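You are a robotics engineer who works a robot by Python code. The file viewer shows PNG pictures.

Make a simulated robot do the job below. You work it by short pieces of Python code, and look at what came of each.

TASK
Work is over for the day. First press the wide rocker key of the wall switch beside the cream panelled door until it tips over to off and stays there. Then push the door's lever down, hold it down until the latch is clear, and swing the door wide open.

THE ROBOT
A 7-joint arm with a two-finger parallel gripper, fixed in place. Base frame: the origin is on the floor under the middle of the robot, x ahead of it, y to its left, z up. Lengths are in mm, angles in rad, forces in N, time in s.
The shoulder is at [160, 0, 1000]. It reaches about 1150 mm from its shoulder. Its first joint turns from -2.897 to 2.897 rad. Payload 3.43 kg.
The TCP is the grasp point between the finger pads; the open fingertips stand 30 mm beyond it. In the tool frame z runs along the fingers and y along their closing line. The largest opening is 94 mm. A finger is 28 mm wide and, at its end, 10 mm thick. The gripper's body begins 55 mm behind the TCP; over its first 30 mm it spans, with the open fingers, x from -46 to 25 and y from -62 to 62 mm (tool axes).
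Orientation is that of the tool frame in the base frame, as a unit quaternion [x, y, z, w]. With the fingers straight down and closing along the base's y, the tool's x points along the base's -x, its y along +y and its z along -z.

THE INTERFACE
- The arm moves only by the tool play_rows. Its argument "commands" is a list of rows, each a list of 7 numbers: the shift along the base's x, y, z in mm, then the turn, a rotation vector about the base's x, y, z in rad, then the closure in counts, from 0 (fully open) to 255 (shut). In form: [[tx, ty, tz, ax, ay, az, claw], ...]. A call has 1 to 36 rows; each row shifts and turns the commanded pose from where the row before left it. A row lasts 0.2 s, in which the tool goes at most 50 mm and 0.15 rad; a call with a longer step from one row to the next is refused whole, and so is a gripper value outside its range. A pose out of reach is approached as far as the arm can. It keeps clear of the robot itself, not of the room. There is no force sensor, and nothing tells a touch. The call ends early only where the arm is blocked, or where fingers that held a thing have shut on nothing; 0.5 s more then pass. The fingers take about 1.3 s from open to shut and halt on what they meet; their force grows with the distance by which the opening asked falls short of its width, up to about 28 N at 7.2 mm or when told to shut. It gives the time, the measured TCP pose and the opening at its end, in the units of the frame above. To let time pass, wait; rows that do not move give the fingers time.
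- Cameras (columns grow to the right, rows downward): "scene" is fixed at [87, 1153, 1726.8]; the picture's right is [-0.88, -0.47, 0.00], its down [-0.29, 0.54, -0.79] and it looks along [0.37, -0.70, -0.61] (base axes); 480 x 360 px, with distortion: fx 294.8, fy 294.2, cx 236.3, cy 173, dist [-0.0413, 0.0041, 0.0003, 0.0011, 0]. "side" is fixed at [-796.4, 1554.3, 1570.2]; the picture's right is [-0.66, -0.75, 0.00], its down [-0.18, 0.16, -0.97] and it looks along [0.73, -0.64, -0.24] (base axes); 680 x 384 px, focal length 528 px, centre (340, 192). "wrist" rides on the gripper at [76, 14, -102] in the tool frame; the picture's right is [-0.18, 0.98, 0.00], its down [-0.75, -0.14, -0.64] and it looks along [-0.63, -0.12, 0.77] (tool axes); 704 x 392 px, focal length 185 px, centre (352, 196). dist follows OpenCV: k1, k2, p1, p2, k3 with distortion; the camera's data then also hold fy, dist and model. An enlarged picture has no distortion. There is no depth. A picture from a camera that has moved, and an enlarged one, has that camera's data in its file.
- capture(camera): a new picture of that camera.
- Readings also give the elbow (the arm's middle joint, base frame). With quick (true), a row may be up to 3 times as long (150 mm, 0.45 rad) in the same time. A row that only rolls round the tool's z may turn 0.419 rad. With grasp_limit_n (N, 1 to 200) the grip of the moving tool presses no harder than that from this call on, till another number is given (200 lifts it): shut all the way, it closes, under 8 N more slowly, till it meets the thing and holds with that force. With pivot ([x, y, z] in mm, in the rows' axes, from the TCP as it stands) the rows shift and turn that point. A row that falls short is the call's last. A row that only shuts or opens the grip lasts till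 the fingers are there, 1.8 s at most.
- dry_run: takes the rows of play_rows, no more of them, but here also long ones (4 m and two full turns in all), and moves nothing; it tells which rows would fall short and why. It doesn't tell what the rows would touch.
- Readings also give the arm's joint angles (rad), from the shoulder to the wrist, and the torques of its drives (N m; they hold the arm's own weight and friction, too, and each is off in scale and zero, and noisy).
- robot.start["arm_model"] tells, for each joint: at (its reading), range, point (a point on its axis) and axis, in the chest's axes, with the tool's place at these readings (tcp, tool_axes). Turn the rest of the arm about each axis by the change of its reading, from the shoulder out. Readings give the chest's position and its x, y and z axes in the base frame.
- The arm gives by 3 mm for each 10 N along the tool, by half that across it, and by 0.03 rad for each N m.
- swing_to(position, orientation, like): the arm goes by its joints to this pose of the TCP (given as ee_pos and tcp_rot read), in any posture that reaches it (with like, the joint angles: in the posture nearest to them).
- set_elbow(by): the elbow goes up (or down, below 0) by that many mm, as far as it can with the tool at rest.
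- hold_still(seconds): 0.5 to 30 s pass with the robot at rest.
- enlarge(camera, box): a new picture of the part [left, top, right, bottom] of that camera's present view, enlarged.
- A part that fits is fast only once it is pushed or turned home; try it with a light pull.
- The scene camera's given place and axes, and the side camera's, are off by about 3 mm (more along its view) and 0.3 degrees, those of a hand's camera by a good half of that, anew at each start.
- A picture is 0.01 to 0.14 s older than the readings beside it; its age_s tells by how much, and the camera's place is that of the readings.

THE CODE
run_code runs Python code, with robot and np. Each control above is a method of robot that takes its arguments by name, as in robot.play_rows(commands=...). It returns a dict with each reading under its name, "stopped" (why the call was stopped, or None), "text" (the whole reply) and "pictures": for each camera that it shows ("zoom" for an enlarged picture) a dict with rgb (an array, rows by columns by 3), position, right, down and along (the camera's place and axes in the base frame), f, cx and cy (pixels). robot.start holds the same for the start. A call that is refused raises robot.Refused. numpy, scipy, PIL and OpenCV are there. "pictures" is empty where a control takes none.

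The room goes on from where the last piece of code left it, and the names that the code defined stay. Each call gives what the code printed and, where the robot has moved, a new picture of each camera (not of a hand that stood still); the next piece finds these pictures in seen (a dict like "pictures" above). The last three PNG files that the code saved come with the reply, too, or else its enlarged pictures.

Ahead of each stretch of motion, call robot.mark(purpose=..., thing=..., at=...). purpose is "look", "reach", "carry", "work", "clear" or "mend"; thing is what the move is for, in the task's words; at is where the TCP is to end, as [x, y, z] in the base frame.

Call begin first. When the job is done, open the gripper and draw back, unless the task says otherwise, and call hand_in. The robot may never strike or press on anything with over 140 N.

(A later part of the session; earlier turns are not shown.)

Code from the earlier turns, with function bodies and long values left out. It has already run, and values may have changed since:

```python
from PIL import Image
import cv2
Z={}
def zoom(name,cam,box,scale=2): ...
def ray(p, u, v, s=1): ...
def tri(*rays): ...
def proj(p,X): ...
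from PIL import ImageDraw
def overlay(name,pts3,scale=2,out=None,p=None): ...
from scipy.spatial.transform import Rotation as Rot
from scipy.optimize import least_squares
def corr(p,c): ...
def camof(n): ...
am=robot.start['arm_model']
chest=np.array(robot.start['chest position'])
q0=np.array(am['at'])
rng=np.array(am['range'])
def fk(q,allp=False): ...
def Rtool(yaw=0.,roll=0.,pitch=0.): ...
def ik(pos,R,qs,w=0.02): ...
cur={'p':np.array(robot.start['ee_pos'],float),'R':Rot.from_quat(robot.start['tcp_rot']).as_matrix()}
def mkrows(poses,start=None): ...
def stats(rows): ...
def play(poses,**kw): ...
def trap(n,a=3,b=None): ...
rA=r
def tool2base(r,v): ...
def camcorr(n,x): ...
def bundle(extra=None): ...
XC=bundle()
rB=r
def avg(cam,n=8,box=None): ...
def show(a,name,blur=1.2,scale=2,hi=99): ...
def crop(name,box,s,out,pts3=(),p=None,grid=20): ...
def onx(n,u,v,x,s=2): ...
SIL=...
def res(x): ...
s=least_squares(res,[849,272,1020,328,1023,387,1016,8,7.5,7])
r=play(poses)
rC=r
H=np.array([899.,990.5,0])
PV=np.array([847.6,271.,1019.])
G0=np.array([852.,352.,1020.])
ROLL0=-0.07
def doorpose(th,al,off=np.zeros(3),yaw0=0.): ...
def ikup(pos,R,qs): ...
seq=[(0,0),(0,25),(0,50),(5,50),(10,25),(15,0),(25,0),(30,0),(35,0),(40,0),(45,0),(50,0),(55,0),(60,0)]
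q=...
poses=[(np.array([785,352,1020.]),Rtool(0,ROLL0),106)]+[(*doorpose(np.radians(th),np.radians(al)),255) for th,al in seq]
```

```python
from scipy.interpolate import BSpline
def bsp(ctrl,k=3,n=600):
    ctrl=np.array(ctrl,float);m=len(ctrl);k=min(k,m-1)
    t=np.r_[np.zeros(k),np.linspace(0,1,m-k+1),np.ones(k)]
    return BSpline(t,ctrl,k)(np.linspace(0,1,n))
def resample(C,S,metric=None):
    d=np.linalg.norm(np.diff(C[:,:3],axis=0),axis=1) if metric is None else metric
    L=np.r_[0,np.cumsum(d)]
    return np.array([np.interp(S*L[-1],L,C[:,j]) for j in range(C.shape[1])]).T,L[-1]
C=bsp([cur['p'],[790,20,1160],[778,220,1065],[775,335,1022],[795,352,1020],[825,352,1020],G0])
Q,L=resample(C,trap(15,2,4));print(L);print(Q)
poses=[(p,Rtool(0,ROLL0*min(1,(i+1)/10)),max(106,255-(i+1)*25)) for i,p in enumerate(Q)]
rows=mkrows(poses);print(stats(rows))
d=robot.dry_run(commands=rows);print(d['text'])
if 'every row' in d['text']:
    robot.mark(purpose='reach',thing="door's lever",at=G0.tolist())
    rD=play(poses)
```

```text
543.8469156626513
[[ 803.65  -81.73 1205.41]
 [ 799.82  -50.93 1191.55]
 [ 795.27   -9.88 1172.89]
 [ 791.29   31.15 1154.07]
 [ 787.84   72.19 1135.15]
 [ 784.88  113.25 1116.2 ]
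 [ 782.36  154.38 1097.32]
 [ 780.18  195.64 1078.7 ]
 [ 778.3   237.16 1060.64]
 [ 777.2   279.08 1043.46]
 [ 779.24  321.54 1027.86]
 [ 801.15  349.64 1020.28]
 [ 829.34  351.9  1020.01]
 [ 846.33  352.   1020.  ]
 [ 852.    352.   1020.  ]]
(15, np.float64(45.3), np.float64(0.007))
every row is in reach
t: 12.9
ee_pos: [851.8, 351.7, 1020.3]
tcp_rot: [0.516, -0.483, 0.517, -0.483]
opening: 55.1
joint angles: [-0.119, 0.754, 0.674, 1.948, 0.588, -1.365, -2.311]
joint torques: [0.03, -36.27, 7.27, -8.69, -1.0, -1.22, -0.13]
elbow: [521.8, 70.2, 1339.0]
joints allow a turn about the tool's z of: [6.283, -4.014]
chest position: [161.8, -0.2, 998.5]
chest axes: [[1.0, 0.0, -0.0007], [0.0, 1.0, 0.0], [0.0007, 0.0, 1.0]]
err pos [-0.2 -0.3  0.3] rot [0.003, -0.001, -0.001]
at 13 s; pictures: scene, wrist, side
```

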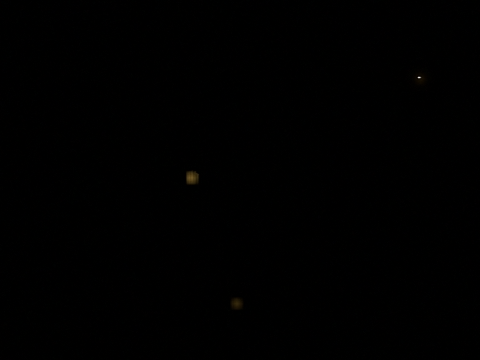

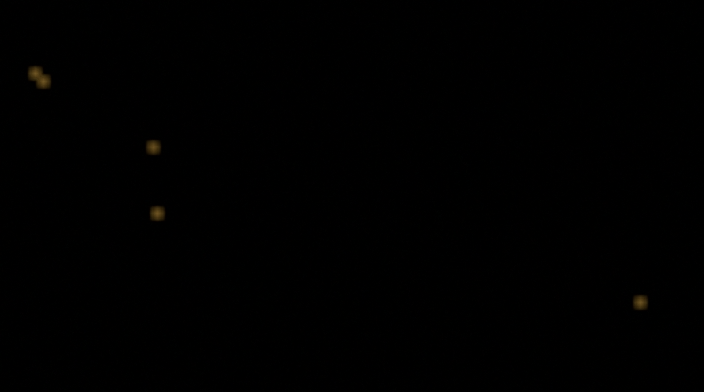

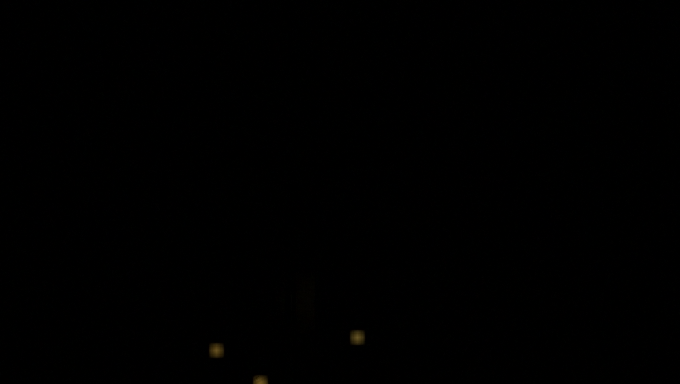

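```python
rE=play([(G0,Rtool(0,ROLL0),255)])
def jac(q):
    p,R=fk(q);J=np.zeros((6,7))
    for i in range(7):
        qq=q.copy();qq[i]+=1e-5;p2,R2=fk(qq)
        J[:3,i]=(p2-p)/1e-5/1000;J[3:,i]=Rot.from_matrix(R2@R.T).as_rotvec()/1e-5
    return J
def wrench(r,rb):
    q=np.array(r['joint angles']);dt=np.array(r['joint torques'])-np.array(rb['joint torques'])
    w=np.array([1,1,1,1,4,4,4.])
    return np.linalg.lstsq(jac(q).T*w[:,None],dt*w,rcond=None)[0]
print('hand pushes with',wrench(rE,rD),' (switch:',wrench(rB,rC),')')
```

```text
t: 13.8
ee_pos: [851.9, 351.8, 1020.7]
tcp_rot: [0.518, -0.481, 0.52, -0.48]
opening: 21.9
joint angles: [-0.12, 0.752, 0.67, 1.946, 0.59, -1.361, -2.318]
joint torques: [-0.29, -34.27, 6.2, -8.86, -0.47, -0.81, 0.31]
elbow: [520.7, 73.7, 1339.9]
joints allow a turn about the tool's z of: [6.283, -4.014]
chest position: [161.6, -0.2, 998.5]
chest axes: [[1.0, 0.0, -0.0005], [0.0, 1.0, 0.0], [0.0005, 0.0, 1.0]]
err pos [-0.1 -0.2  0.7] rot [-0.007, -0.0011, -0.003]
hand pushes with [ 2.54  1.77 -3.15  0.42 -0.06 -0.46]  (switch: [ 2.82  2.11  4.32 -0.04  0.86 -0.65] )
at 14 s; pictures: scene, wrist, side
```

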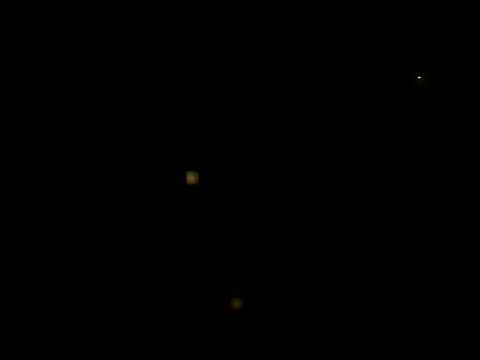

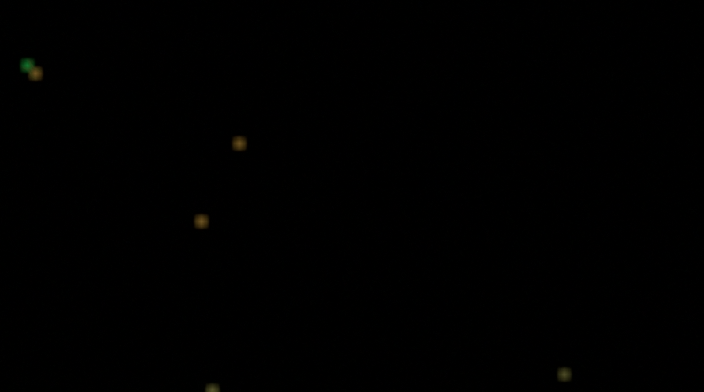

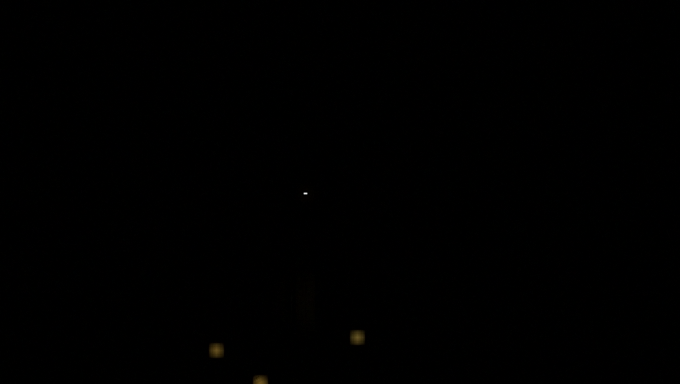

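```python
def local_err(r,th,al):
    p,R=cur['p'],cur['R']
    Rm=(Rot.from_euler('z',-th)*Rot.from_euler('x',-al)).as_matrix()
    e=Rm.T@(np.array(r['ee_pos'])-p)
    er=Rm.T@Rot.from_matrix(Rot.from_quat(r['tcp_rot']).as_matrix()@R.T).as_rotvec()
    print('local err [into door, along lever, up]',e,'rot',er.round(4).tolist(),'opening',r['opening'])
    return e
robot.mark(purpose='work',thing="door's lever",at=doorpose(0,np.radians(35))[0].tolist())
poses=[(*doorpose(0,np.radians(30*s)),255) for s in trap(7,2,2)]
rF=play(poses);local_err(rF,0,np.radians(30));print(wrench(rF,rD))
```

```text
t: 15.7
ee_pos: [852.7, 343.4, 984.8]
tcp_rot: [0.627, -0.327, 0.627, -0.327]
opening: 20.6
joint angles: [-0.225, 0.759, 0.504, 1.962, 0.583, -1.353, -2.728]
joint torques: [0.96, -28.2, 3.22, -3.95, 0.71, 0.51, 0.45]
elbow: [515.9, 101.7, 1332.8]
joints allow a turn about the tool's z of: [6.283, -3.316]
chest position: [161.4, -0.2, 998.6]
chest axes: [[1.0, 0.0, -0.0003], [0.0, 1.0, 0.0], [0.0003, 0.0, 1.0]]
err pos [0.7  1.75 5.43] rot [-0.0158, 0.0, 0.0]
local err [into door, along lever, up] [ 0.7  -1.2   5.58] rot [-0.0158, 0.0, 0.0] opening 20.6
[ -0.68  -3.61 -11.53   0.53  -0.08   0.25]
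at 16 s; pictures: scene, wrist, side
```

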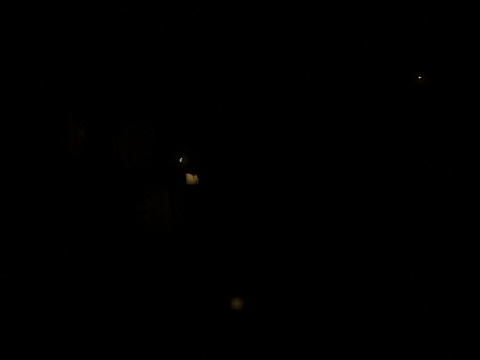

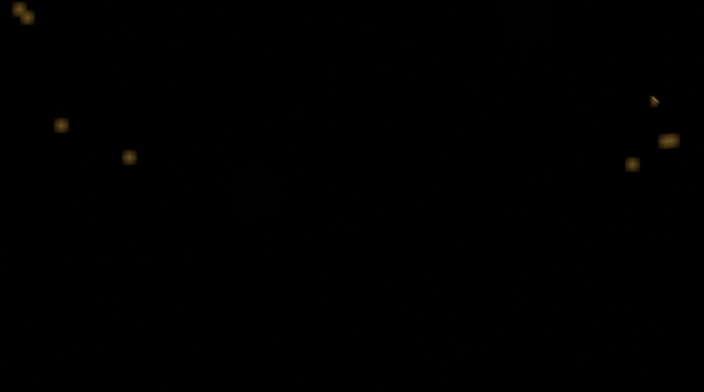

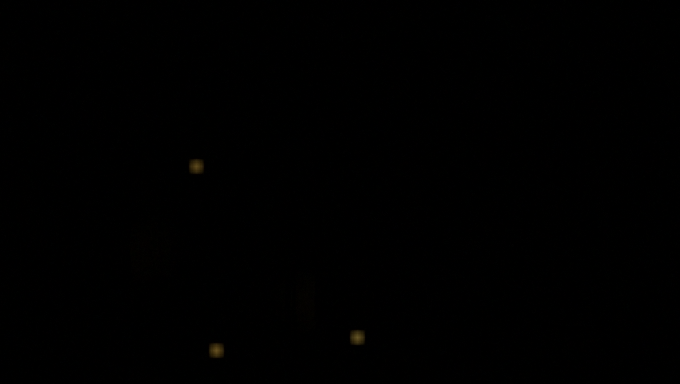

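```python
def lever_angle(r):
    p=np.array(r['ee_pos']);return np.degrees(np.arctan2(PV[2]-p[2],p[1]-PV[1]))+0.7
AL=30
poses=[(*doorpose(0,np.radians(a)),255) for a in (34,38)];AL=38
rG=play(poses);local_err(rG,0,np.radians(AL));print(wrench(rG,rD),lever_angle(rG))
```

```text
t: 16.6
ee_pos: [851.8, 337.0, 975.9]
tcp_rot: [0.649, -0.282, 0.648, -0.282]
opening: 20.6
joint angles: [-0.243, 0.764, 0.469, 1.972, 0.576, -1.356, -2.84]
joint torques: [1.9, -28.61, 2.9, -4.04, 0.7, -0.08, 0.52]
elbow: [517.5, 111.5, 1333.3]
joints allow a turn about the tool's z of: [6.283, -3.142]
chest position: [161.5, -0.1, 998.6]
chest axes: [[1.0, 0.0, -0.0003], [0.0, 1.0, -0.0001], [0.0003, 0.0001, 1.0]]
err pos [-0.2   1.56  5.98] rot [-0.0172, 0.0013, 0.0006]
local err [into door, along lever, up] [-0.2  -2.46  5.67] rot [-0.0172, 0.0007, 0.0012] opening 20.6
[ -1.45  -5.1  -11.54   0.61  -0.61   0.21] 33.84575383582178
at 17 s; pictures: scene, wrist, side
```

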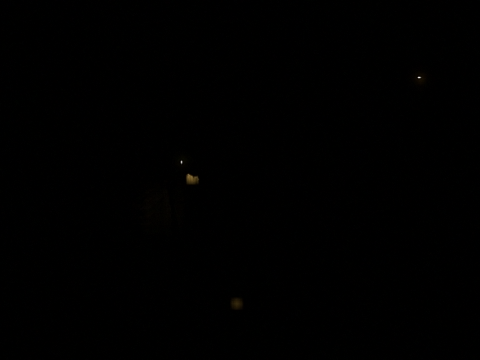

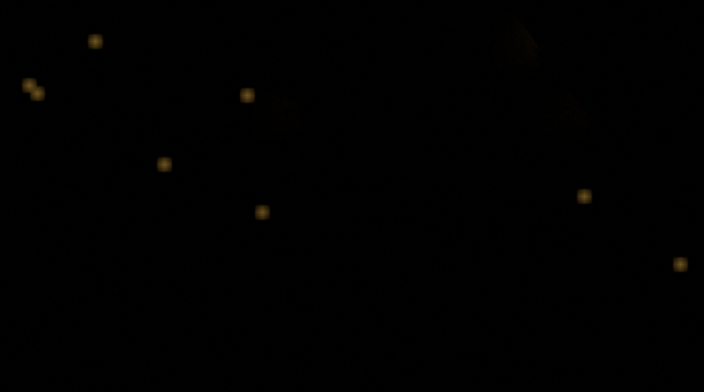

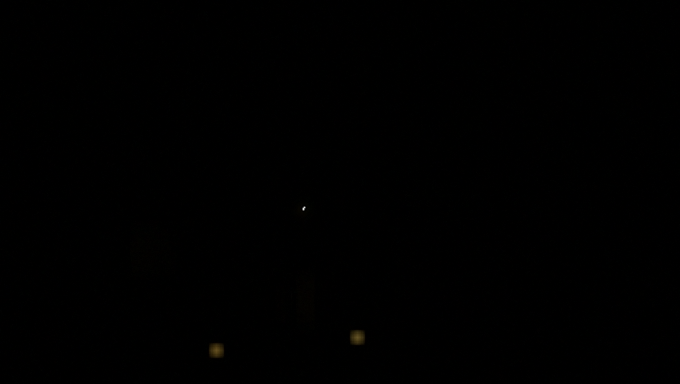

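```python
poses=[(*doorpose(0,np.radians(a)),255) for a in (42.5,47)]
d=robot.dry_run(commands=mkrows(poses));print(d['text'])
if 'every row' in d['text']:
    AL=47
    rH=play(poses);local_err(rH,0,np.radians(AL));print(wrench(rH,rD),lever_angle(rH))
```

```text
every row is in reach
t: 17.4
ee_pos: [852.0, 333.8, 970.5]
tcp_rot: [0.662, -0.244, 0.664, -0.249]
opening: 20.7
joint angles: [-0.365, 0.737, 0.297, 1.977, 0.592, -1.307, -2.843]
joint torques: [10.19, -19.96, -5.41, 2.4, 3.41, 1.22, -1.01]
elbow: [495.6, 139.2, 1339.5]
joints allow a turn about the tool's z of: [6.283, -2.967]
chest position: [161.1, 0.1, 998.7]
chest axes: [[1.0, 0.0, 0.0001], [0.0, 1.0, -0.0003], [-0.0001, 0.0003, 1.0]]
err pos [ 0.    6.83 10.06] rot [0.0314, -0.005, 0.0057]
local err [into door, along lever, up] [ 0.   -2.7  11.85] rot [0.0314, -0.0076, 0.0002] opening 20.7
[ -0.23 -17.25 -21.38  -0.95  -0.27   0.1 ] 38.37865755256007
at 17 s; pictures: scene, wrist, side
```

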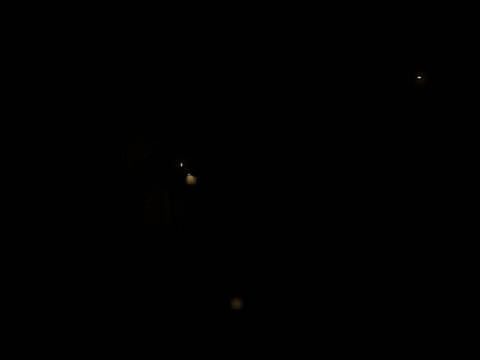

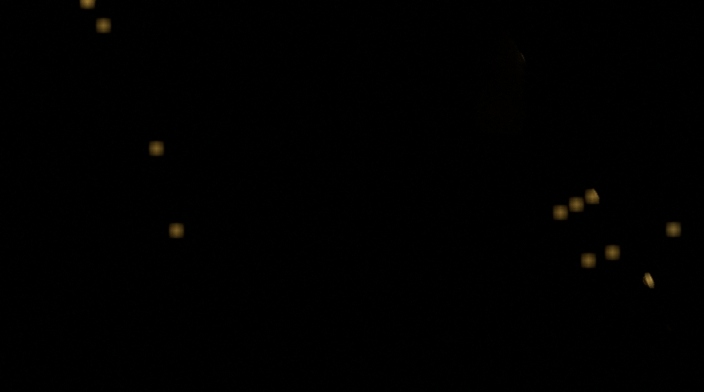

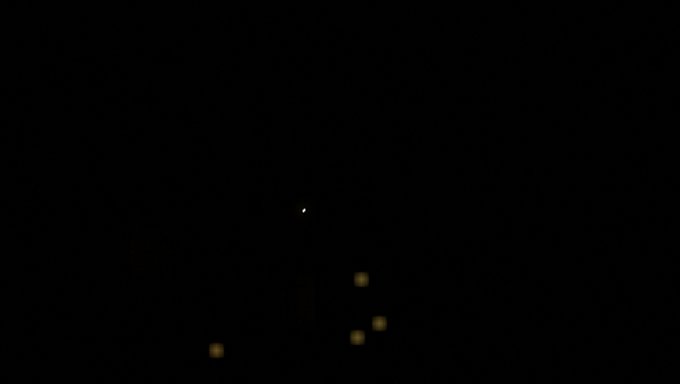

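```python
robot.mark(purpose='work',thing="cream panelled door",at=doorpose(np.radians(40),0)[0].tolist())
poses=[(*doorpose(np.radians(t),np.radians(a)),255) for t,a in ((0.25,46.5),(0.8,46),(1.5,45.5))]
rI=play(poses);local_err(rI,np.radians(1.5),np.radians(45.5));print(wrench(rI,rD))
```

```text
t: 18.4
ee_pos: [835.1, 334.7, 969.9]
tcp_rot: [0.658, -0.255, 0.666, -0.242]
opening: 20.3
joint angles: [-0.436, 0.717, 0.239, 2.005, 0.653, -1.319, -2.808]
joint torques: [6.38, -20.88, -2.46, 0.32, 2.26, 1.44, -0.49]
elbow: [481.6, 160.4, 1347.2]
joints allow a turn about the tool's z of: [6.283, -3.142]
chest position: [161.1, -0.1, 998.6]
chest axes: [[1.0, 0.0, 0.0], [0.0, 1.0, -0.0001], [0.0, 0.0001, 1.0]]
err pos [0.41 4.76 7.97] rot [0.0115, -0.0044, 0.005]
local err [into door, along lever, up] [ 0.29 -2.35  8.99] rot [0.0116, -0.0065, 0.0006] opening 20.3
[  2.29 -11.38 -21.29  -0.45  -0.65   0.1 ]
at 18 s; pictures: scene, wrist, side
```

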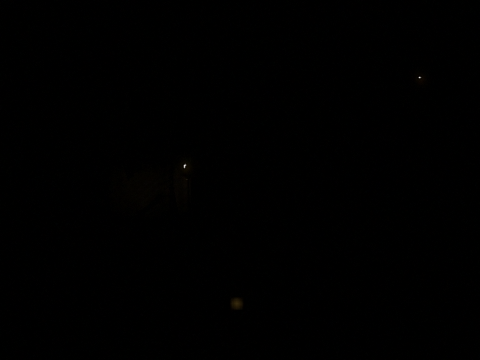

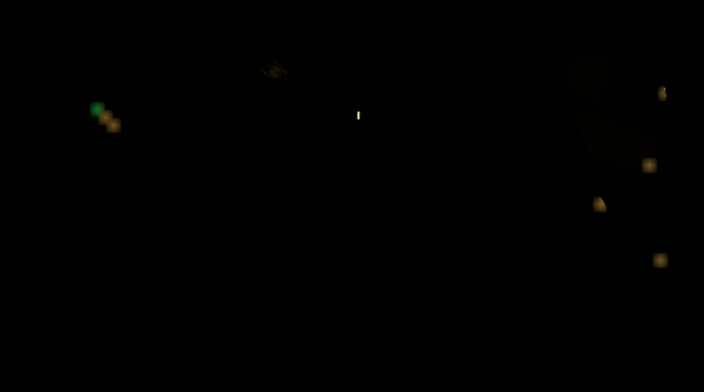

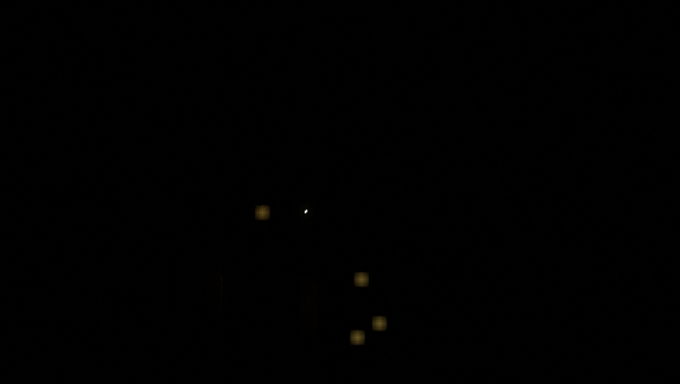

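```python
TH1=44.
def sm(x): x=np.clip(x,0,1);return x*x*(3-2*x)
poses=[]
for s in trap(20,4,5):
    t=1.5+(TH1-1.5)*s;a=45.5*(1-sm((t-6)/22))
    poses.append((*doorpose(np.radians(t),np.radians(a)),255))
rows=mkrows(poses);print(stats(rows))
d=robot.dry_run(commands=mkrows(poses+[(*doorpose(np.radians(TH1),0,off=np.array([-55,-30,0]),yaw0=0.2),106)]));print(d['text'])
if 'every row' in d['text']:
    rJ=play(poses);local_err(rJ,np.radians(TH1),0)
```

```text
(20, np.float64(33.5), np.float64(0.155))
every row is in reach
Traceback (most recent call last):
  File "code24", line 11, in <module>
    rJ=play(poses);local_err(rJ,np.radians(TH1),0)
  File "code8", line 14, in play
    r=robot.play_rows(commands=rows,**kw)
Refused: row 8 steps farther than a row can; nothing moved
at 18 s; pictures: scene, wrist, side
```

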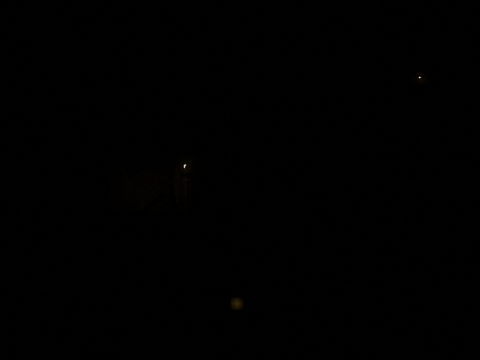

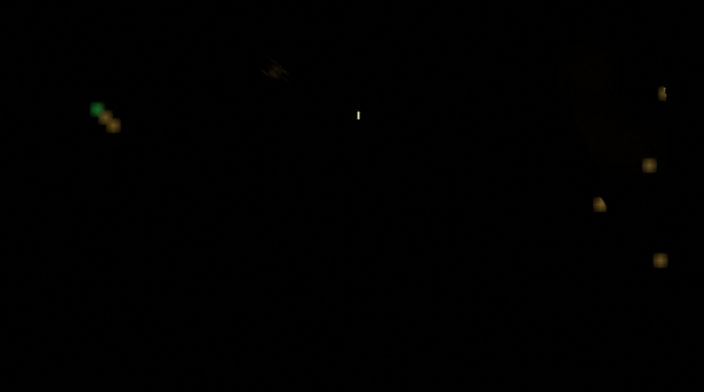

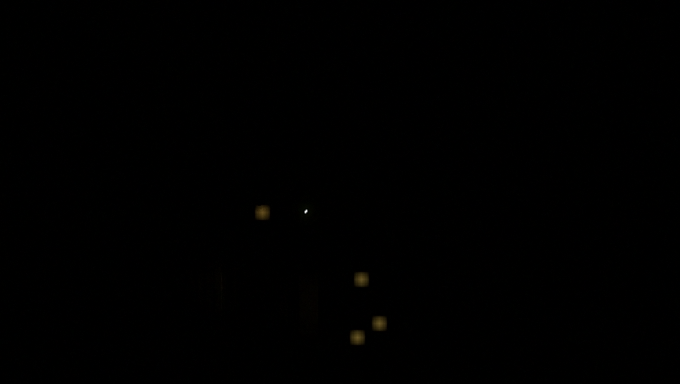

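```python
poses=[]
for s in trap(20,4,5):
    t=1.5+(TH1-1.5)*s;a=45.5*(1-sm((t-6)/28))
    poses.append((*doorpose(np.radians(t),np.radians(a)),255))
rows=mkrows(poses);print(stats(rows))
d=robot.dry_run(commands=rows);print(d['text'])
if 'every row' in d['text']:
    rJ=play(poses);local_err(rJ,np.radians(TH1),0)
```

```text
(20, np.float64(32.7), np.float64(0.125))
every row is in reach
t: 22.9
ee_pos: [419.7, 563.4, 1019.7]
tcp_rot: [0.304, -0.638, 0.664, -0.244]
opening: 21.4
joint angles: [-1.58, 0.808, -0.246, 1.604, 2.142, -1.857, -2.379]
joint torques: [0.95, -40.51, -2.83, -11.18, -1.79, -0.35, 0.53]
elbow: [167.6, 389.4, 1316.3]
joints allow a turn about the tool's z of: [5.934, -0.698]
chest position: [161.3, -0.2, 998.6]
chest axes: [[1.0, 0.0, -0.0002], [0.0, 1.0, 0.0], [0.0002, 0.0, 1.0]]
err pos [-1.95 -0.45 -0.3 ] rot [-0.0168, 0.015, -0.006]
local err [into door, along lever, up] [-1.09 -1.68 -0.3 ] rot [-0.0225, -0.0009, -0.006] opening 21.4
at 23 s; pictures: scene, wrist, side
```

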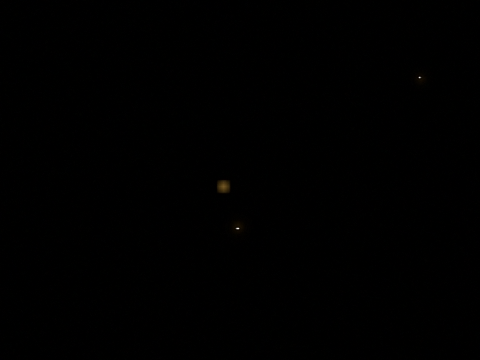

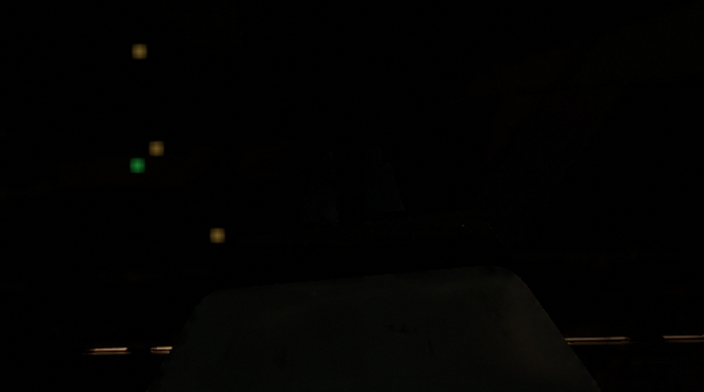

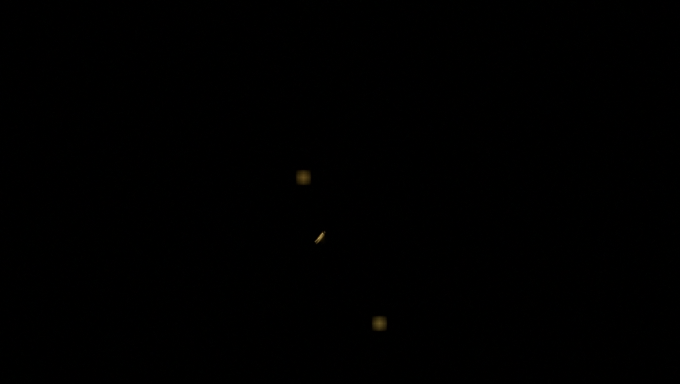

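```python
import time
def showg(a,name,blur=1.0,scale=2,hi=4.0,pts3=(),p=None):
    a=cv2.GaussianBlur(a,(0,0),blur)
    lo=np.percentile(a,20)
    b=np.clip((a-lo)/hi,0,1)**0.6*255
    im=Image.fromarray(b.astype(np.uint8));im=im.resize((im.width*scale,im.height*scale),Image.LANCZOS)
    d=ImageDraw.Draw(im)
    for X in pts3:
        if (np.array(X)-p['position'])@p['along']>0:
            u,v=proj(p,X)*scale;d.ellipse([u-2,v-2,u+2,v+2],fill=(255,0,0))
    im.save(name+'.png')
t0=time.time()
AV={}
for c in('scene','side','wrist'):
    a,p=avg(c,12);AV[c]=(a,p);showg(a,'d_'+c)
print(time.time()-t0)
```

```text
scene [0.33 0.33 0.33 0.33 0.33 0.33 0.33 0.33 0.33 0.33 0.33 0.33] 0.4254764660493827
side [0.33 0.33 0.33 0.33 0.33 0.33 0.33 0.33 0.33 0.33 0.33 0.33] 0.4010608149509804
wrist [1.79 1.75 1.65 1.69 1.72 1.56 1.71 1.74 1.62 1.96 1.7  1.9 ] 0.592676204004329
15.275209665298462
at 23 s; pictures: d_scene.png, d_side.png, d_wrist.png
```

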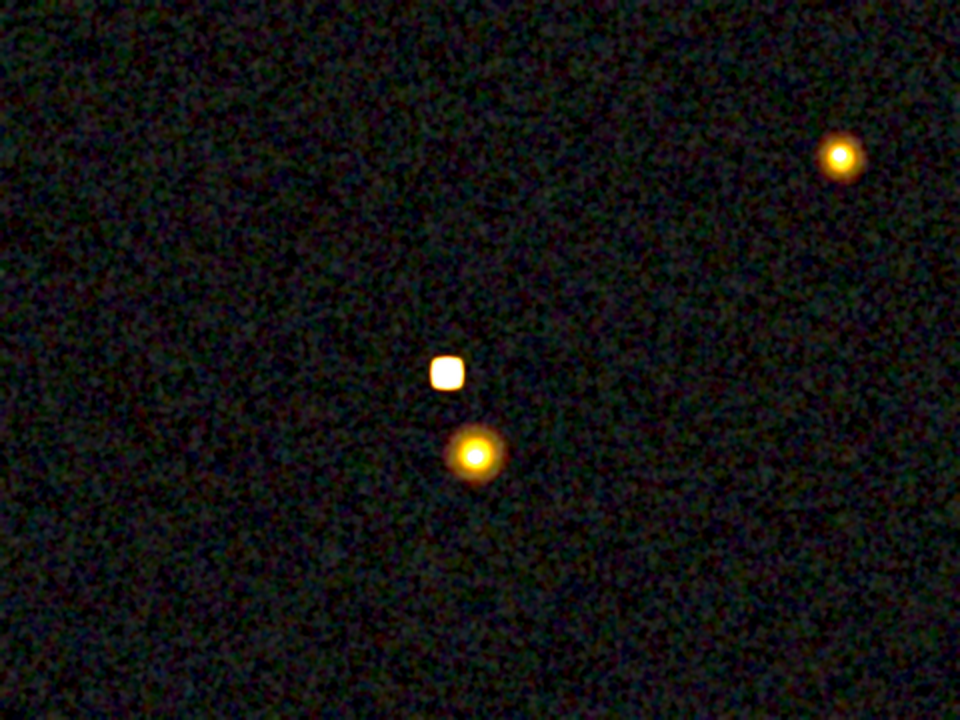

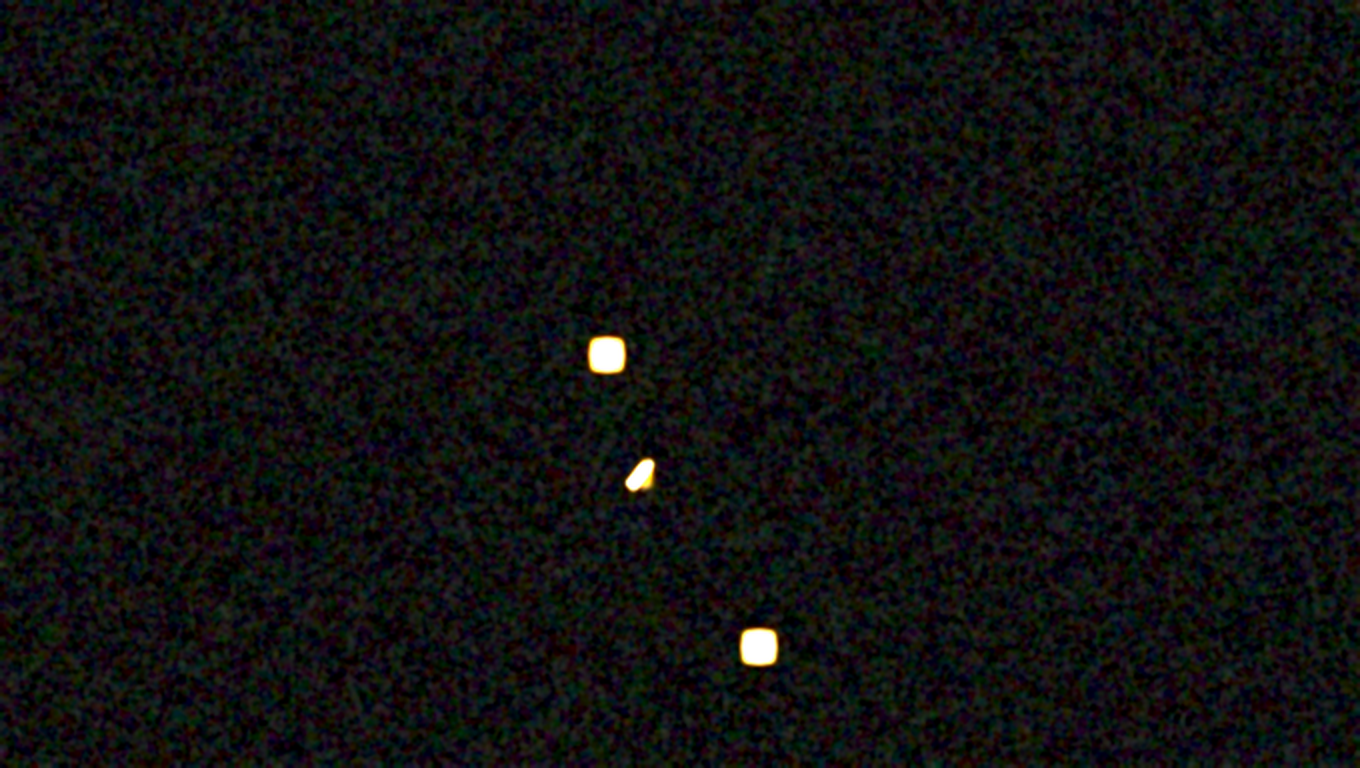

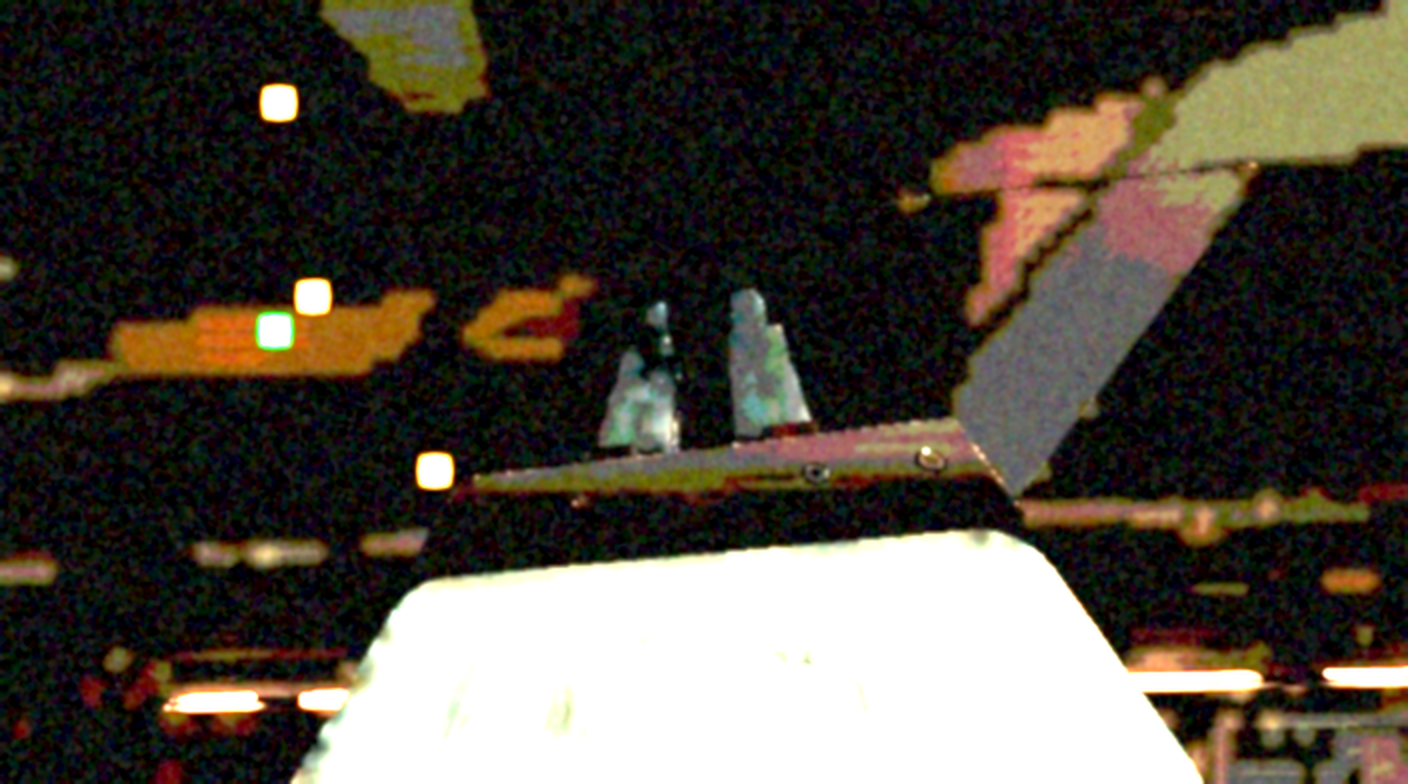

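```python
c=robot.capture(camera='scene');print(c['text'])
def dn(th): return np.array([-np.sin(th),-np.cos(th),0]),np.array([-np.cos(th),np.sin(th),0])
T=40.
def backpose(th,skew=np.radians(20),back=0.,flip=True,T=40.):
    Rd=Rot.from_euler('z',-th).as_matrix()
    bar=np.array([904.5+T+57,352.,1020.])
    R=Rot.from_euler('x',-0.11).as_matrix()@Rtool(np.pi-skew,np.pi if flip else 0)
    p=bar+R[:,2]*(2-back)
    return H+Rd@(p-H),Rd@R
th1=np.radians(TH1)
qJ=np.array(rJ['joint angles'])
for flip,g in((True,[-0.5,0.5,0,2,1.9,1.5,-0.7]),(False,[-0.5,0.5,0,2,-1.3,-1.5,-0.8])):
    q=np.array(g,float)
    for t,bk in((44,65),(44,0),(60,0),(75,0),(88,0),(88,90)):
        p,R=backpose(np.radians(t),back=bk,flip=flip);q,e=ikup(p,R,q);ps=fk(q,True)[2]
        print(flip,t,bk,p.round(),q,round(e,3),ps[3].round(),ps[5].round())
print(fk(qJ)[0],rJ['ee_pos'])
```

```text
taken
True 44 65 [ 557.  403. 1022.] [-0.43  0.54 -0.    2.13  1.53  1.55 -1.  ] 0.0 [ 429.  121. 1404.] [ 647.  220. 1030.]
True 44 0 [ 528.  462. 1020.] [-0.54  0.55  0.    2.12  1.63  1.5  -1.  ] 0.0 [ 415.  154. 1402.] [ 619.  278. 1028.]
True 60 0 [ 397.  584. 1020.] [-0.95  0.48  0.    2.29  2.3   1.27 -1.19] 0.0 [ 317.  217. 1423.] [ 433.  383. 1028.]
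True 75 0 [ 309.  728. 1020.] [-1.8   0.64 -0.61  2.1   2.86  1.12 -1.  ] 0.146 [ 113.  321. 1380.] [ 305.  523. 1034.]
True 88 0 [ 265.  868. 1020.] [-2.14  2.06 -2.19  1.74  2.83  0.83  1.07] 0.001 [-52. 399. 788.] [ 202.  673. 1028.]
True 88 90 [ 237.  782. 1023.] [-2.31  2.06 -2.08  1.98  2.82  0.93  0.96] 0.001 [-114.  357.  785.] [ 175.  587. 1031.]
False 44 65 [ 557.  403. 1022.] [-0.43  0.54 -0.    2.13 -1.62 -1.55 -1.  ] 0.0 [ 429.  121. 1404.] [ 647.  220. 1030.]
False 44 0 [ 528.  462. 1020.] [-0.54  0.55  0.    2.12 -1.51 -1.5  -1.  ] 0.0 [ 415.  154. 1402.] [ 618.  278. 1028.]
False 60 0 [ 397.  584. 1020.] [-0.95  0.48  0.    2.29 -0.84 -1.27 -1.19] 0.0 [ 316.  217. 1423.] [ 433.  383. 1028.]
False 75 0 [ 309.  728. 1020.] [-1.32  0.56  0.    2.11 -0.18 -1.06 -1.39] 0.0 [ 234.  290. 1401.] [ 291.  524. 1028.]
False 88 0 [ 265.  868. 1020.] [-1.51  0.73 -0.    1.74  0.33 -0.88 -1.67] 0.0 [ 183.  362. 1344.] [ 202.  673. 1028.]
False 88 90 [ 237.  782. 1023.] [-1.55  0.61  0.    1.98  0.34 -1.01 -1.65] 0.0 [ 168.  319. 1385.] [ 175.  587. 1031.]
[ 419.43  564.11 1023.23] [419.7, 563.4, 1019.7]
at 23 s; pictures: none, as the robot has not moved
```

```python
AX=[np.array(a)/np.linalg.norm(a) for a in am['axis']];PT=[np.array(p) for p in am['point']];TA=np.array(am['tool_axes']).T;TC=np.array(am['tcp'])
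def fkN(Qs):
    N=len(Qs);R=np.tile(np.eye(3),(N,1,1));t=np.zeros((N,3));ps=[]
    for i in range(7):
        ps.append(R@PT[i]+t+chest)
        Ri=Rot.from_rotvec(np.outer(Qs[:,i]-q0[i],AX[i])).as_matrix()
        t=np.einsum('nij,nj->ni',R,PT[i]-Ri@PT[i])+t;R=R@Ri
    return R@TC+t+chest,R@TA,ps
def boxd(X,lo,hi):
    c=(np.array(lo)+hi)/2;h=(np.array(hi)-lo)/2;d=np.abs(X-c)-h
    return np.linalg.norm(np.maximum(d,0),axis=-1)+np.minimum(d.max(-1),0)
def todoor(X,th):
    d,n=dn(th);Y=X-H;return np.stack([Y@d,Y@n,Y[...,2]],-1)
TP=np.array([[x,y,z,0] for x in(-14,14) for y in(-40,-27,27,40) for z in(30,0,-28)]+[[x,y,z,0] for x in(-46,25) for y in(-62,0,62) for z in(-55,-110)]+[[76,14,-102,35],[50,0,-135,30],[0,0,-140,50],[0,0,-205,60]],float)
def clear(p,R,ps,th):
    X=p[:,None]+np.einsum('nij,kj->nki',R,TP[:,:3]);rad=TP[:,3]
    if ps is not None:
        A=np.stack([ps[3]+(ps[5]-ps[3])*f for f in(0,.25,.5,.75)],1);X=np.concatenate([X,A],1);rad=np.r_[rad,80,65,55,55]
    D=todoor(X,th)
    leaf=boxd(D,[0,-52,0],[782,-5,2100])-rad
    latch=boxd(D,[770,-40,1000],[796,-12,1040])-rad
    l1=np.minimum(boxd(D,[600,42,1009],[730,61,1031]),boxd(D,[708,-5,1008],[730,61,1030]))-rad
    l2=np.minimum(boxd(D,[600,-117,1009],[730,-88,1031]),boxd(D,[708,-117,1008],[730,-40,1030]))-rad
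    wall=880-X[...,0]-rad
    return np.minimum(np.minimum(leaf,latch),wall),np.minimum(l1,l2)
th1=np.radians(44.1)
pS,RS=cur['p'],cur['R'];qS,_=ik(pS,RS,qJ,0.002)
SK=np.radians(22)
pE,RE=backpose(th1,SK,flip=False);qE,_=ikup(pE,RE,np.array([-0.54,0.55,0,2.12,-1.5,-1.5,-1]))
M=10;N=50
kn=np.r_[np.zeros(3),np.linspace(0,1,M-2),np.ones(3)]
Bm=BSpline(kn,np.eye(M),3)(np.linspace(0,1,N))
def ctrl(x): return np.vstack([qS,x.reshape(M-2,7),qE])
def cost(x):
    Qs=Bm@ctrl(x);p,R,ps=fkN(Qs);c1,c2=clear(p,R,ps,th1)
    de=np.minimum(np.linalg.norm(p-pS,axis=1),np.linalg.norm(p-pE,axis=1))
    m1=np.clip(12+de*0.4,0,45)[:,None];m2=np.clip(12+de*0.15,0,30)[:,None]
    w=ps[5]-ps[1];n=np.cross(w,[0,0,1]);n/=np.linalg.norm(n,axis=1)[:,None]
    dR=Rot.from_matrix(R[1:]@R[:-1].transpose(0,2,1)).as_rotvec()
    return np.r_[(np.diff(Qs,axis=0)*[1.5,1.5,1.5,1.5,.7,.7,.5]).ravel(),np.diff(p,axis=0).ravel()/170,dR.ravel()*1.5,np.diff(p,2,axis=0).ravel()/60,np.diff(Qs,2,axis=0).ravel()*3,
        np.maximum(m1-c1,0).ravel()/30,np.maximum(m2-c2,0).ravel()/15,((ps[3]-ps[1])*n).sum(1)/1500,
        np.maximum(Qs[:,5]+0.5,0)*2,np.maximum(-1.9-Qs[:,5],0)*3,np.maximum(Qs[:,3]-2.42,0)*4]
# initial guess through task-space waypoints
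d1,n1=dn(th1)
def dp(a,b,z): return H+a*d1+b*n1+[0,0,z]
W=[(dp(665,105,1020),15),(dp(750,120,1090),25),(dp(850,70,1200),35),(dp(870,0,1300),55),(dp(870,-70,1330),90),(dp(830,-140,1250),125),(dp(740,-190,1100),150),(dp(665,-170,1022),158)]
q=qS;X0=[]
for (p,psi),q5 in zip(W,[2.1,2,1.8,1.5,0,-1.3,-1.5,-1.5]):
    q=q.copy();q[4]=q5;q,e=ikup(p,Rtool(np.radians(psi)-th1),q);X0.append(q);print(q,round(e,3))
X0=np.array(X0);X0[:,4]=np.linspace(2.1,-1.5,8);X0[:,5]=np.minimum(X0[:,5],-.5)
t0=time.time();s=least_squares(cost,X0.ravel(),max_nfev=80);print(s.cost,time.time()-t0)
XB=s.x;Qs=Bm@ctrl(XB);p,R,ps=fkN(Qs);c1,c2=clear(p,R,ps,th1)
for i in range(0,N,2):
    z=R[i][:,2];print(todoor(p[i],th1).round(),'yaw',round(np.degrees(np.arctan2(z[1],z[0]))),'pit',round(np.degrees(np.arcsin(z[2]))),'roll',round(np.degrees(np.arcsin(R[i][2,0]))),Qs[i],c1[i].min().round(),c2[i].min().round())
print(np.linalg.norm(np.diff(p,axis=0),axis=1).sum(),np.linalg.norm(Rot.from_matrix(R[1:]@R[:-1].transpose(0,2,1)).as_rotvec(),axis=1).sum())
```

```text
[-1.54  0.75 -0.    1.7   1.95 -1.86 -2.2 ] 0.0
[-1.67  0.54  0.    1.92  1.92 -1.84 -2.21] 0.0
[-1.79  0.18  0.01  2.18  1.85 -1.84 -2.32] 0.0
[-1.78 -0.21 -0.    2.34  1.58 -1.59 -2.59] 0.0
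[-1.34 -0.63 -0.    2.52  1.09 -0.62 -2.57] 0.0
[-0.42 -0.35 -0.02  2.57 -1.22 -1.13 -0.73] 0.015
[-0.3   0.29  0.    2.35 -1.55 -1.56 -1.06] 0.0
[-0.41  0.55  0.    2.15 -1.58 -1.57 -1.13] 0.0
1.4958043257811535 7.91010046005249
[ 639.   46. 1020.] yaw -44 pit 0 roll 4 [-1.58  0.81 -0.25  1.61  2.14 -1.85 -2.35] 21.0 15.0
[ 638.   87. 1023.] yaw -30 pit -6 roll -1 [-1.6   0.74 -0.16  1.66  2.04 -1.71 -2.27] 55.0 16.0
[ 647.  119. 1036.] yaw -18 pit -9 roll -4 [-1.62  0.66 -0.08  1.74  1.93 -1.6  -2.21] 84.0 31.0
[ 661.  138. 1059.] yaw -7 pit -11 roll -7 [-1.62  0.57 -0.02  1.83  1.81 -1.52 -2.17] 102.0 51.0
[ 676.  143. 1093.] yaw 4 pit -10 roll -10 [-1.61  0.46  0.03  1.94  1.68 -1.44 -2.15] 108.0 64.0
[ 691.  136. 1133.] yaw 15 pit -8 roll -12 [-1.59  0.34  0.06  2.05  1.52 -1.35 -2.13] 104.0 81.0
[ 709.  124. 1176.] yaw 25 pit -5 roll -13 [-1.55  0.2   0.09  2.16  1.35 -1.26 -2.1 ] 77.0 112.0
[ 729.  110. 1219.] yaw 35 pit -2 roll -14 [-1.51  0.06  0.11  2.26  1.17 -1.15 -2.06] 55.0 145.0
[ 751.   98. 1260.] yaw 44 pit 2 roll -15 [-1.45 -0.07  0.12  2.33  0.99 -1.03 -2.  ] 45.0 179.0
[ 776.   87. 1300.] yaw 53 pit 6 roll -15 [-1.39 -0.2   0.12  2.38  0.78 -0.89 -1.91] 47.0 218.0
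[ 802.   72. 1338.] yaw 61 pit 10 roll -13 [-1.32 -0.32  0.12  2.41  0.55 -0.76 -1.78] 58.0 258.0
[ 829.   52. 1372.] yaw 67 pit 12 roll -10 [-1.24 -0.43  0.1   2.42  0.28 -0.65 -1.62] 49.0 296.0
[ 852.   24. 1397.] yaw 71 pit 13 roll -6 [-1.16 -0.54  0.07  2.43 -0.01 -0.55 -1.42] 47.0 328.0
[ 867.  -11. 1412.] yaw 72 pit 13 roll -2 [-1.08 -0.61  0.02  2.43 -0.31 -0.49 -1.22] 45.0 348.0
[ 868.  -49. 1413.] yaw 71 pit 11 roll 2 [-1.   -0.64 -0.03  2.43 -0.58 -0.48 -1.04] 46.0 353.0
[ 856.  -84. 1401.] yaw 70 pit 9 roll 5 [-0.92 -0.62 -0.08  2.43 -0.81 -0.53 -0.91] 46.0 340.0
[ 834. -115. 1374.] yaw 71 pit 5 roll 7 [-0.84 -0.56 -0.14  2.43 -1.   -0.62 -0.83] 47.0 314.0
[ 806. -141. 1335.] yaw 73 pit 1 roll 9 [-0.76 -0.45 -0.18  2.42 -1.15 -0.74 -0.79] 58.0 268.0
[ 776. -163. 1288.] yaw 76 pit -4 roll 9 [-0.69 -0.32 -0.21  2.41 -1.25 -0.87 -0.8 ] 77.0 216.0
[ 747. -181. 1236.] yaw 80 pit -8 roll 8 [-0.63 -0.17 -0.21  2.39 -1.33 -1.   -0.84] 93.0 165.0
[ 720. -195. 1183.] yaw 85 pit -11 roll 7 [-0.57 -0.01 -0.21  2.35 -1.39 -1.11 -0.9 ] 105.0 120.0
[ 696. -203. 1131.] yaw 90 pit -13 roll 6 [-0.53  0.14 -0.19  2.31 -1.43 -1.2  -0.96] 112.0 84.0
[ 675. -202. 1084.] yaw 95 pit -14 roll 5 [-0.51  0.27 -0.16  2.26 -1.47 -1.26 -1.03] 110.0 63.0
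[ 656. -183. 1046.] yaw 102 pit -12 roll 3 [-0.51  0.39 -0.12  2.21 -1.49 -1.32 -1.06] 91.0 39.0
[ 641. -136. 1024.] yaw 110 pit -7 roll -2 [-0.53  0.49 -0.05  2.16 -1.49 -1.41 -1.04] 47.0 15.0
1175.6316046344123 3.4130333236163923
at 23 s; pictures: none, as the robot has not moved
```

```python
def edgepose(th,pitch,z,a=768.,b=-25.5,back=0.,yaw=0.):
    d,n=dn(th)
    zt=-d*np.cos(pitch)+np.array([0,0,-np.sin(pitch)]);xt=d*np.sin(pitch)+np.array([0,0,-np.cos(pitch)]);yt=np.cross(zt,xt)
    R=Rot.from_euler('z',yaw).as_matrix()@np.array([xt,yt,zt]).T
    return H+(a+back)*d+b*n+[0,0,z],R
def segd(X,a,b):
    t=np.clip((X-a)@(b-a)/((b-a)@(b-a)),0,1);return np.linalg.norm(X-(a+t*(b-a)))
MAST=[np.array([-68,255,z]) for z in range(1000,1421,60)]+[np.array([-15,260,1436]),np.array([15,260,1425])]
for pit,z in((25,1200),(35,1150),(45,1110),(45,1150)):
    q=np.array([-1.2,0,0,2.4,2,-0.3,-2.0])
    for t,bk in((44,65),(44,0),(52,0),(60,0),(68,0),(75,0),(80,0),(83,0),(85,0),(80,60),(83,60)):
        p,R=edgepose(np.radians(t),np.radians(pit),z,back=bk);q,e=ikup(p,R,q);ps=fk(q,True)[2]
        md=min(min(segd(m,ps[1],ps[3]),segd(m,ps[3],ps[5])) for m in MAST)
        print(pit,z,t,bk,p.round(),q,round(e,3),ps[3].round(),round(md))
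```

```text
25 1200 44 65 [ 339.  374. 1200.] [-1.37 -0.41  0.    2.51  1.52 -0.51 -1.25] 0.0 [ 129. -154. 1475.] 227
25 1200 44 0 [ 384.  420. 1200.] [-1.26 -0.27 -0.01  2.42  1.35 -0.42 -1.13] 0.0 [ 133.  -88. 1492.] 233
25 1200 52 0 [ 310.  498. 1200.] [-1.5  -0.1   0.06  2.27  1.62 -0.79 -1.15] 0.0 [ 158.   -6. 1500.] 159
25 1200 60 0 [ 247.  584. 1200.] [-1.69  0.12  0.04  2.02  1.77 -1.05 -1.14] 0.0 [ 148.  102. 1490.] 109
25 1200 68 0 [ 196.  679. 1200.] [-1.79  0.35  0.    1.7   1.9  -1.24 -1.18] 0.0 [ 115.  208. 1453.] 86
25 1200 75 0 [ 164.  767. 1200.] [-1.81  0.58  0.    1.33  1.98 -1.41 -1.27] 0.0 [  87.  300. 1393.] 89
25 1200 80 0 [ 147.  832. 1200.] [-1.81  0.78 -0.    0.97  2.01 -1.55 -1.38] 0.0 [  70.  370. 1324.] 159
25 1200 83 0 [ 140.  872. 1200.] [-1.81  0.95 -0.    0.64  2.01 -1.67 -1.5 ] 0.0 [  60.  419. 1254.] 163
25 1200 85 0 [ 136.  898. 1200.] [-1.81  1.18 -0.1   0.18  2.07 -1.77 -1.71] 0.058 [  50.  464. 1151.] 165
25 1200 80 60 [  88.  822. 1200.] [-1.89  0.8  -0.    0.94  2.03 -1.62 -1.36] 0.0 [  41.  368. 1317.] 139
25 1200 83 60 [  80.  864. 1200.] [-1.88  1.   -0.    0.55  2.01 -1.74 -1.51] 0.0 [  28.  421. 1235.] 142
35 1150 44 65 [ 339.  374. 1150.] [-1.33 -0.34  0.01  2.52  1.74 -0.43 -1.43] 0.0 [ 130. -124. 1484.] 234
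35 1150 44 0 [ 384.  420. 1150.] [-1.24 -0.21 -0.01  2.42  1.62 -0.35 -1.37] 0.0 [ 141.  -59. 1496.] 236
35 1150 52 0 [ 310.  498. 1150.] [-1.43 -0.05  0.1   2.27  1.79 -0.69 -1.26] 0.0 [ 159.   16. 1500.] 167
35 1150 60 0 [ 247.  584. 1150.] [-1.66  0.15  0.04  2.03  1.93 -0.94 -1.21] 0.0 [ 149.  117. 1486.] 118
35 1150 68 0 [ 196.  679. 1150.] [-1.76  0.38  0.    1.71  2.05 -1.14 -1.22] 0.0 [ 119.  218. 1448.] 94
35 1150 75 0 [ 164.  767. 1150.] [-1.79  0.59  0.    1.35  2.14 -1.32 -1.28] 0.0 [  94.  307. 1389.] 98
35 1150 80 0 [ 147.  832. 1150.] [-1.79  0.78 -0.    1.01  2.18 -1.48 -1.36] 0.0 [  78.  373. 1323.] 165
35 1150 83 0 [ 140.  872. 1150.] [-1.79  0.94 -0.    0.71  2.19 -1.6  -1.45] 0.0 [  69.  418. 1259.] 169
35 1150 85 0 [ 136.  898. 1150.] [-1.79  1.15 -0.01  0.27  2.18 -1.75 -1.62] 0.0 [  60.  462. 1163.] 170
35 1150 80 60 [  88.  822. 1150.] [-1.86  0.8   0.    0.98  2.19 -1.55 -1.33] 0.0 [  50.  370. 1317.] 146
35 1150 83 60 [  80.  864. 1150.] [-1.86  0.97 -0.    0.64  2.19 -1.68 -1.44] 0.0 [  38.  418. 1245.] 148
45 1110 44 65 [ 339.  374. 1110.] [-1.29 -0.28  0.    2.51  2.07 -0.39 -1.74] 0.0 [ 134.  -92. 1491.] 237
45 1110 44 0 [ 384.  420. 1110.] [-1.21 -0.15 -0.01  2.4   2.04 -0.32 -1.77] 0.0 [ 150.  -30. 1499.] 238
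45 1110 52 0 [ 310.  498. 1110.] [-1.35 -0.01  0.13  2.26  2.02 -0.61 -1.45] 0.0 [ 164.   39. 1499.] 175
45 1110 60 0 [ 247.  584. 1110.] [-1.62  0.18  0.03  2.02  2.11 -0.85 -1.33] 0.0 [ 153.  132. 1482.] 129
45 1110 68 0 [ 196.  679. 1110.] [-1.72  0.39  0.    1.71  2.22 -1.05 -1.31] 0.0 [ 125.  228. 1444.] 104
45 1110 75 0 [ 164.  767. 1110.] [-1.76  0.6   0.    1.36  2.3  -1.24 -1.33] 0.0 [ 102.  313. 1386.] 109
45 1110 80 0 [ 147.  832. 1110.] [-1.76  0.79 -0.    1.03  2.34 -1.41 -1.38] 0.0 [  88.  376. 1322.] 171
45 1110 83 0 [ 140.  872. 1110.] [-1.76  0.93 -0.    0.75  2.36 -1.54 -1.44] 0.0 [  80.  418. 1262.] 176
45 1110 85 0 [ 136.  898. 1110.] [-1.76  1.09 -0.    0.43  2.36 -1.68 -1.53] 0.0 [  74.  454. 1190.] 177
45 1110 80 60 [  88.  822. 1110.] [-1.83  0.8   0.    1.01  2.35 -1.46 -1.34] 0.0 [  60.  372. 1318.] 155
45 1110 83 60 [  80.  864. 1110.] [-1.83  0.96 -0.    0.7   2.37 -1.6  -1.41] 0.0 [  50.  418. 1252.] 156
45 1150 44 65 [ 339.  374. 1150.] [-1.29 -0.33 -0.    2.44  2.28 -0.45 -1.97] 0.0 [ 128. -116. 1485.] 229
45 1150 44 0 [ 384.  420. 1150.] [-1.21 -0.2  -0.01  2.34  2.29 -0.38 -2.04] 0.0 [ 142.  -53. 1497.] 235
45 1150 52 0 [ 310.  498. 1150.] [-1.38 -0.05  0.1   2.2   2.15 -0.66 -1.6 ] 0.0 [ 160.   16. 1500.] 171
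45 1150 60 0 [ 247.  584. 1150.] [-1.61  0.14  0.04  1.97  2.18 -0.9  -1.43] 0.0 [ 155.  113. 1487.] 127
45 1150 68 0 [ 196.  679. 1150.] [-1.72  0.36  0.    1.66  2.26 -1.1  -1.38] 0.0 [ 128.  214. 1451.] 104
45 1150 75 0 [ 164.  767. 1150.] [-1.76  0.58  0.    1.31  2.32 -1.29 -1.39] 0.0 [ 104.  304. 1393.] 104
45 1150 80 0 [ 147.  832. 1150.] [-1.76  0.77 -0.    0.96  2.35 -1.47 -1.44] 0.0 [  89.  372. 1326.] 166
45 1150 83 0 [ 140.  872. 1150.] [-1.76  0.94 -0.    0.65  2.36 -1.61 -1.51] 0.0 [  80.  419. 1260.] 176
45 1150 85 0 [ 136.  898. 1150.] [-1.77  1.17 -0.08  0.18  2.41 -1.78 -1.66] 0.039 [  72.  467. 1156.] 178
45 1150 80 60 [  88.  822. 1150.] [-1.84  0.78 -0.    0.95  2.36 -1.52 -1.4 ] 0.0 [  61.  369. 1323.] 155
45 1150 83 60 [  80.  864. 1150.] [-1.83  0.97 -0.    0.59  2.36 -1.67 -1.48] 0.0 [  50.  420. 1247.] 156
at 23 s; pictures: none, as the robot has not moved
```

```python
Z['A_scene']=rA['pictures'].get('scene');print(list(rA['pictures']))
crop('f_scene',[2*380,2*10,2*470,2*130],4,'c1',[[-15,260,1436],robot.start['elbow']],grid=20)
crop('f_side',[2*475,2*55,2*565,2*145],5,'c2',[[-15,260,1436],robot.start['elbow']],grid=20)
Rdown=np.diag([-1.,1,-1])
pre=[(*doorpose(th1,0,off=np.array([-55,-30,0]),yaw0=0.2),0),(*edgepose(th1,np.radians(35),1150,a=777,back=65),0)]
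print(robot.dry_run(commands=mkrows(pre))['text'])
Rz=Rot.from_euler('z',np.radians(100)).as_matrix()
print(robot.dry_run(commands=mkrows(pre+[(np.array([200,400,1440.]),edgepose(th1,np.radians(35),1150)[1],0),(np.array([-15,260,1440.]),Rot.from_euler('z',1.3).as_matrix()@edgepose(th1,np.radians(35),1150)[1],0)]))['text'])
for pit,z in((35,1130),(40,1120)):
    print(robot.dry_run(commands=mkrows(pre+[(*edgepose(np.radians(t),np.radians(pit),z,a=777),0) for t in range(44,88,2)]))['text'])
```

```text
[]
every row is in reach
would fall short: row 4 (row 4: the arm would meet the robot's body; short by 109.0 mm and 0.559 rad; no clear posture reaches the last pose from here)
would fall short: row 24 (row 24: the arm is stretched; short by 9.0 mm and 0.017 rad; no clear posture reaches the last pose from here; it does with the tool turned by [0.297, 0.017, 0.436] rad about the base axes)
would fall short: row 24 (row 24: the arm is stretched; short by 9.0 mm and 0.017 rad; no clear posture reaches the last pose from here; it does with the tool turned by [0.332, 0.017, 0.401] rad about the base axes)
at 23 s; pictures: scene, wrist, side, c1.png, c2.png
```

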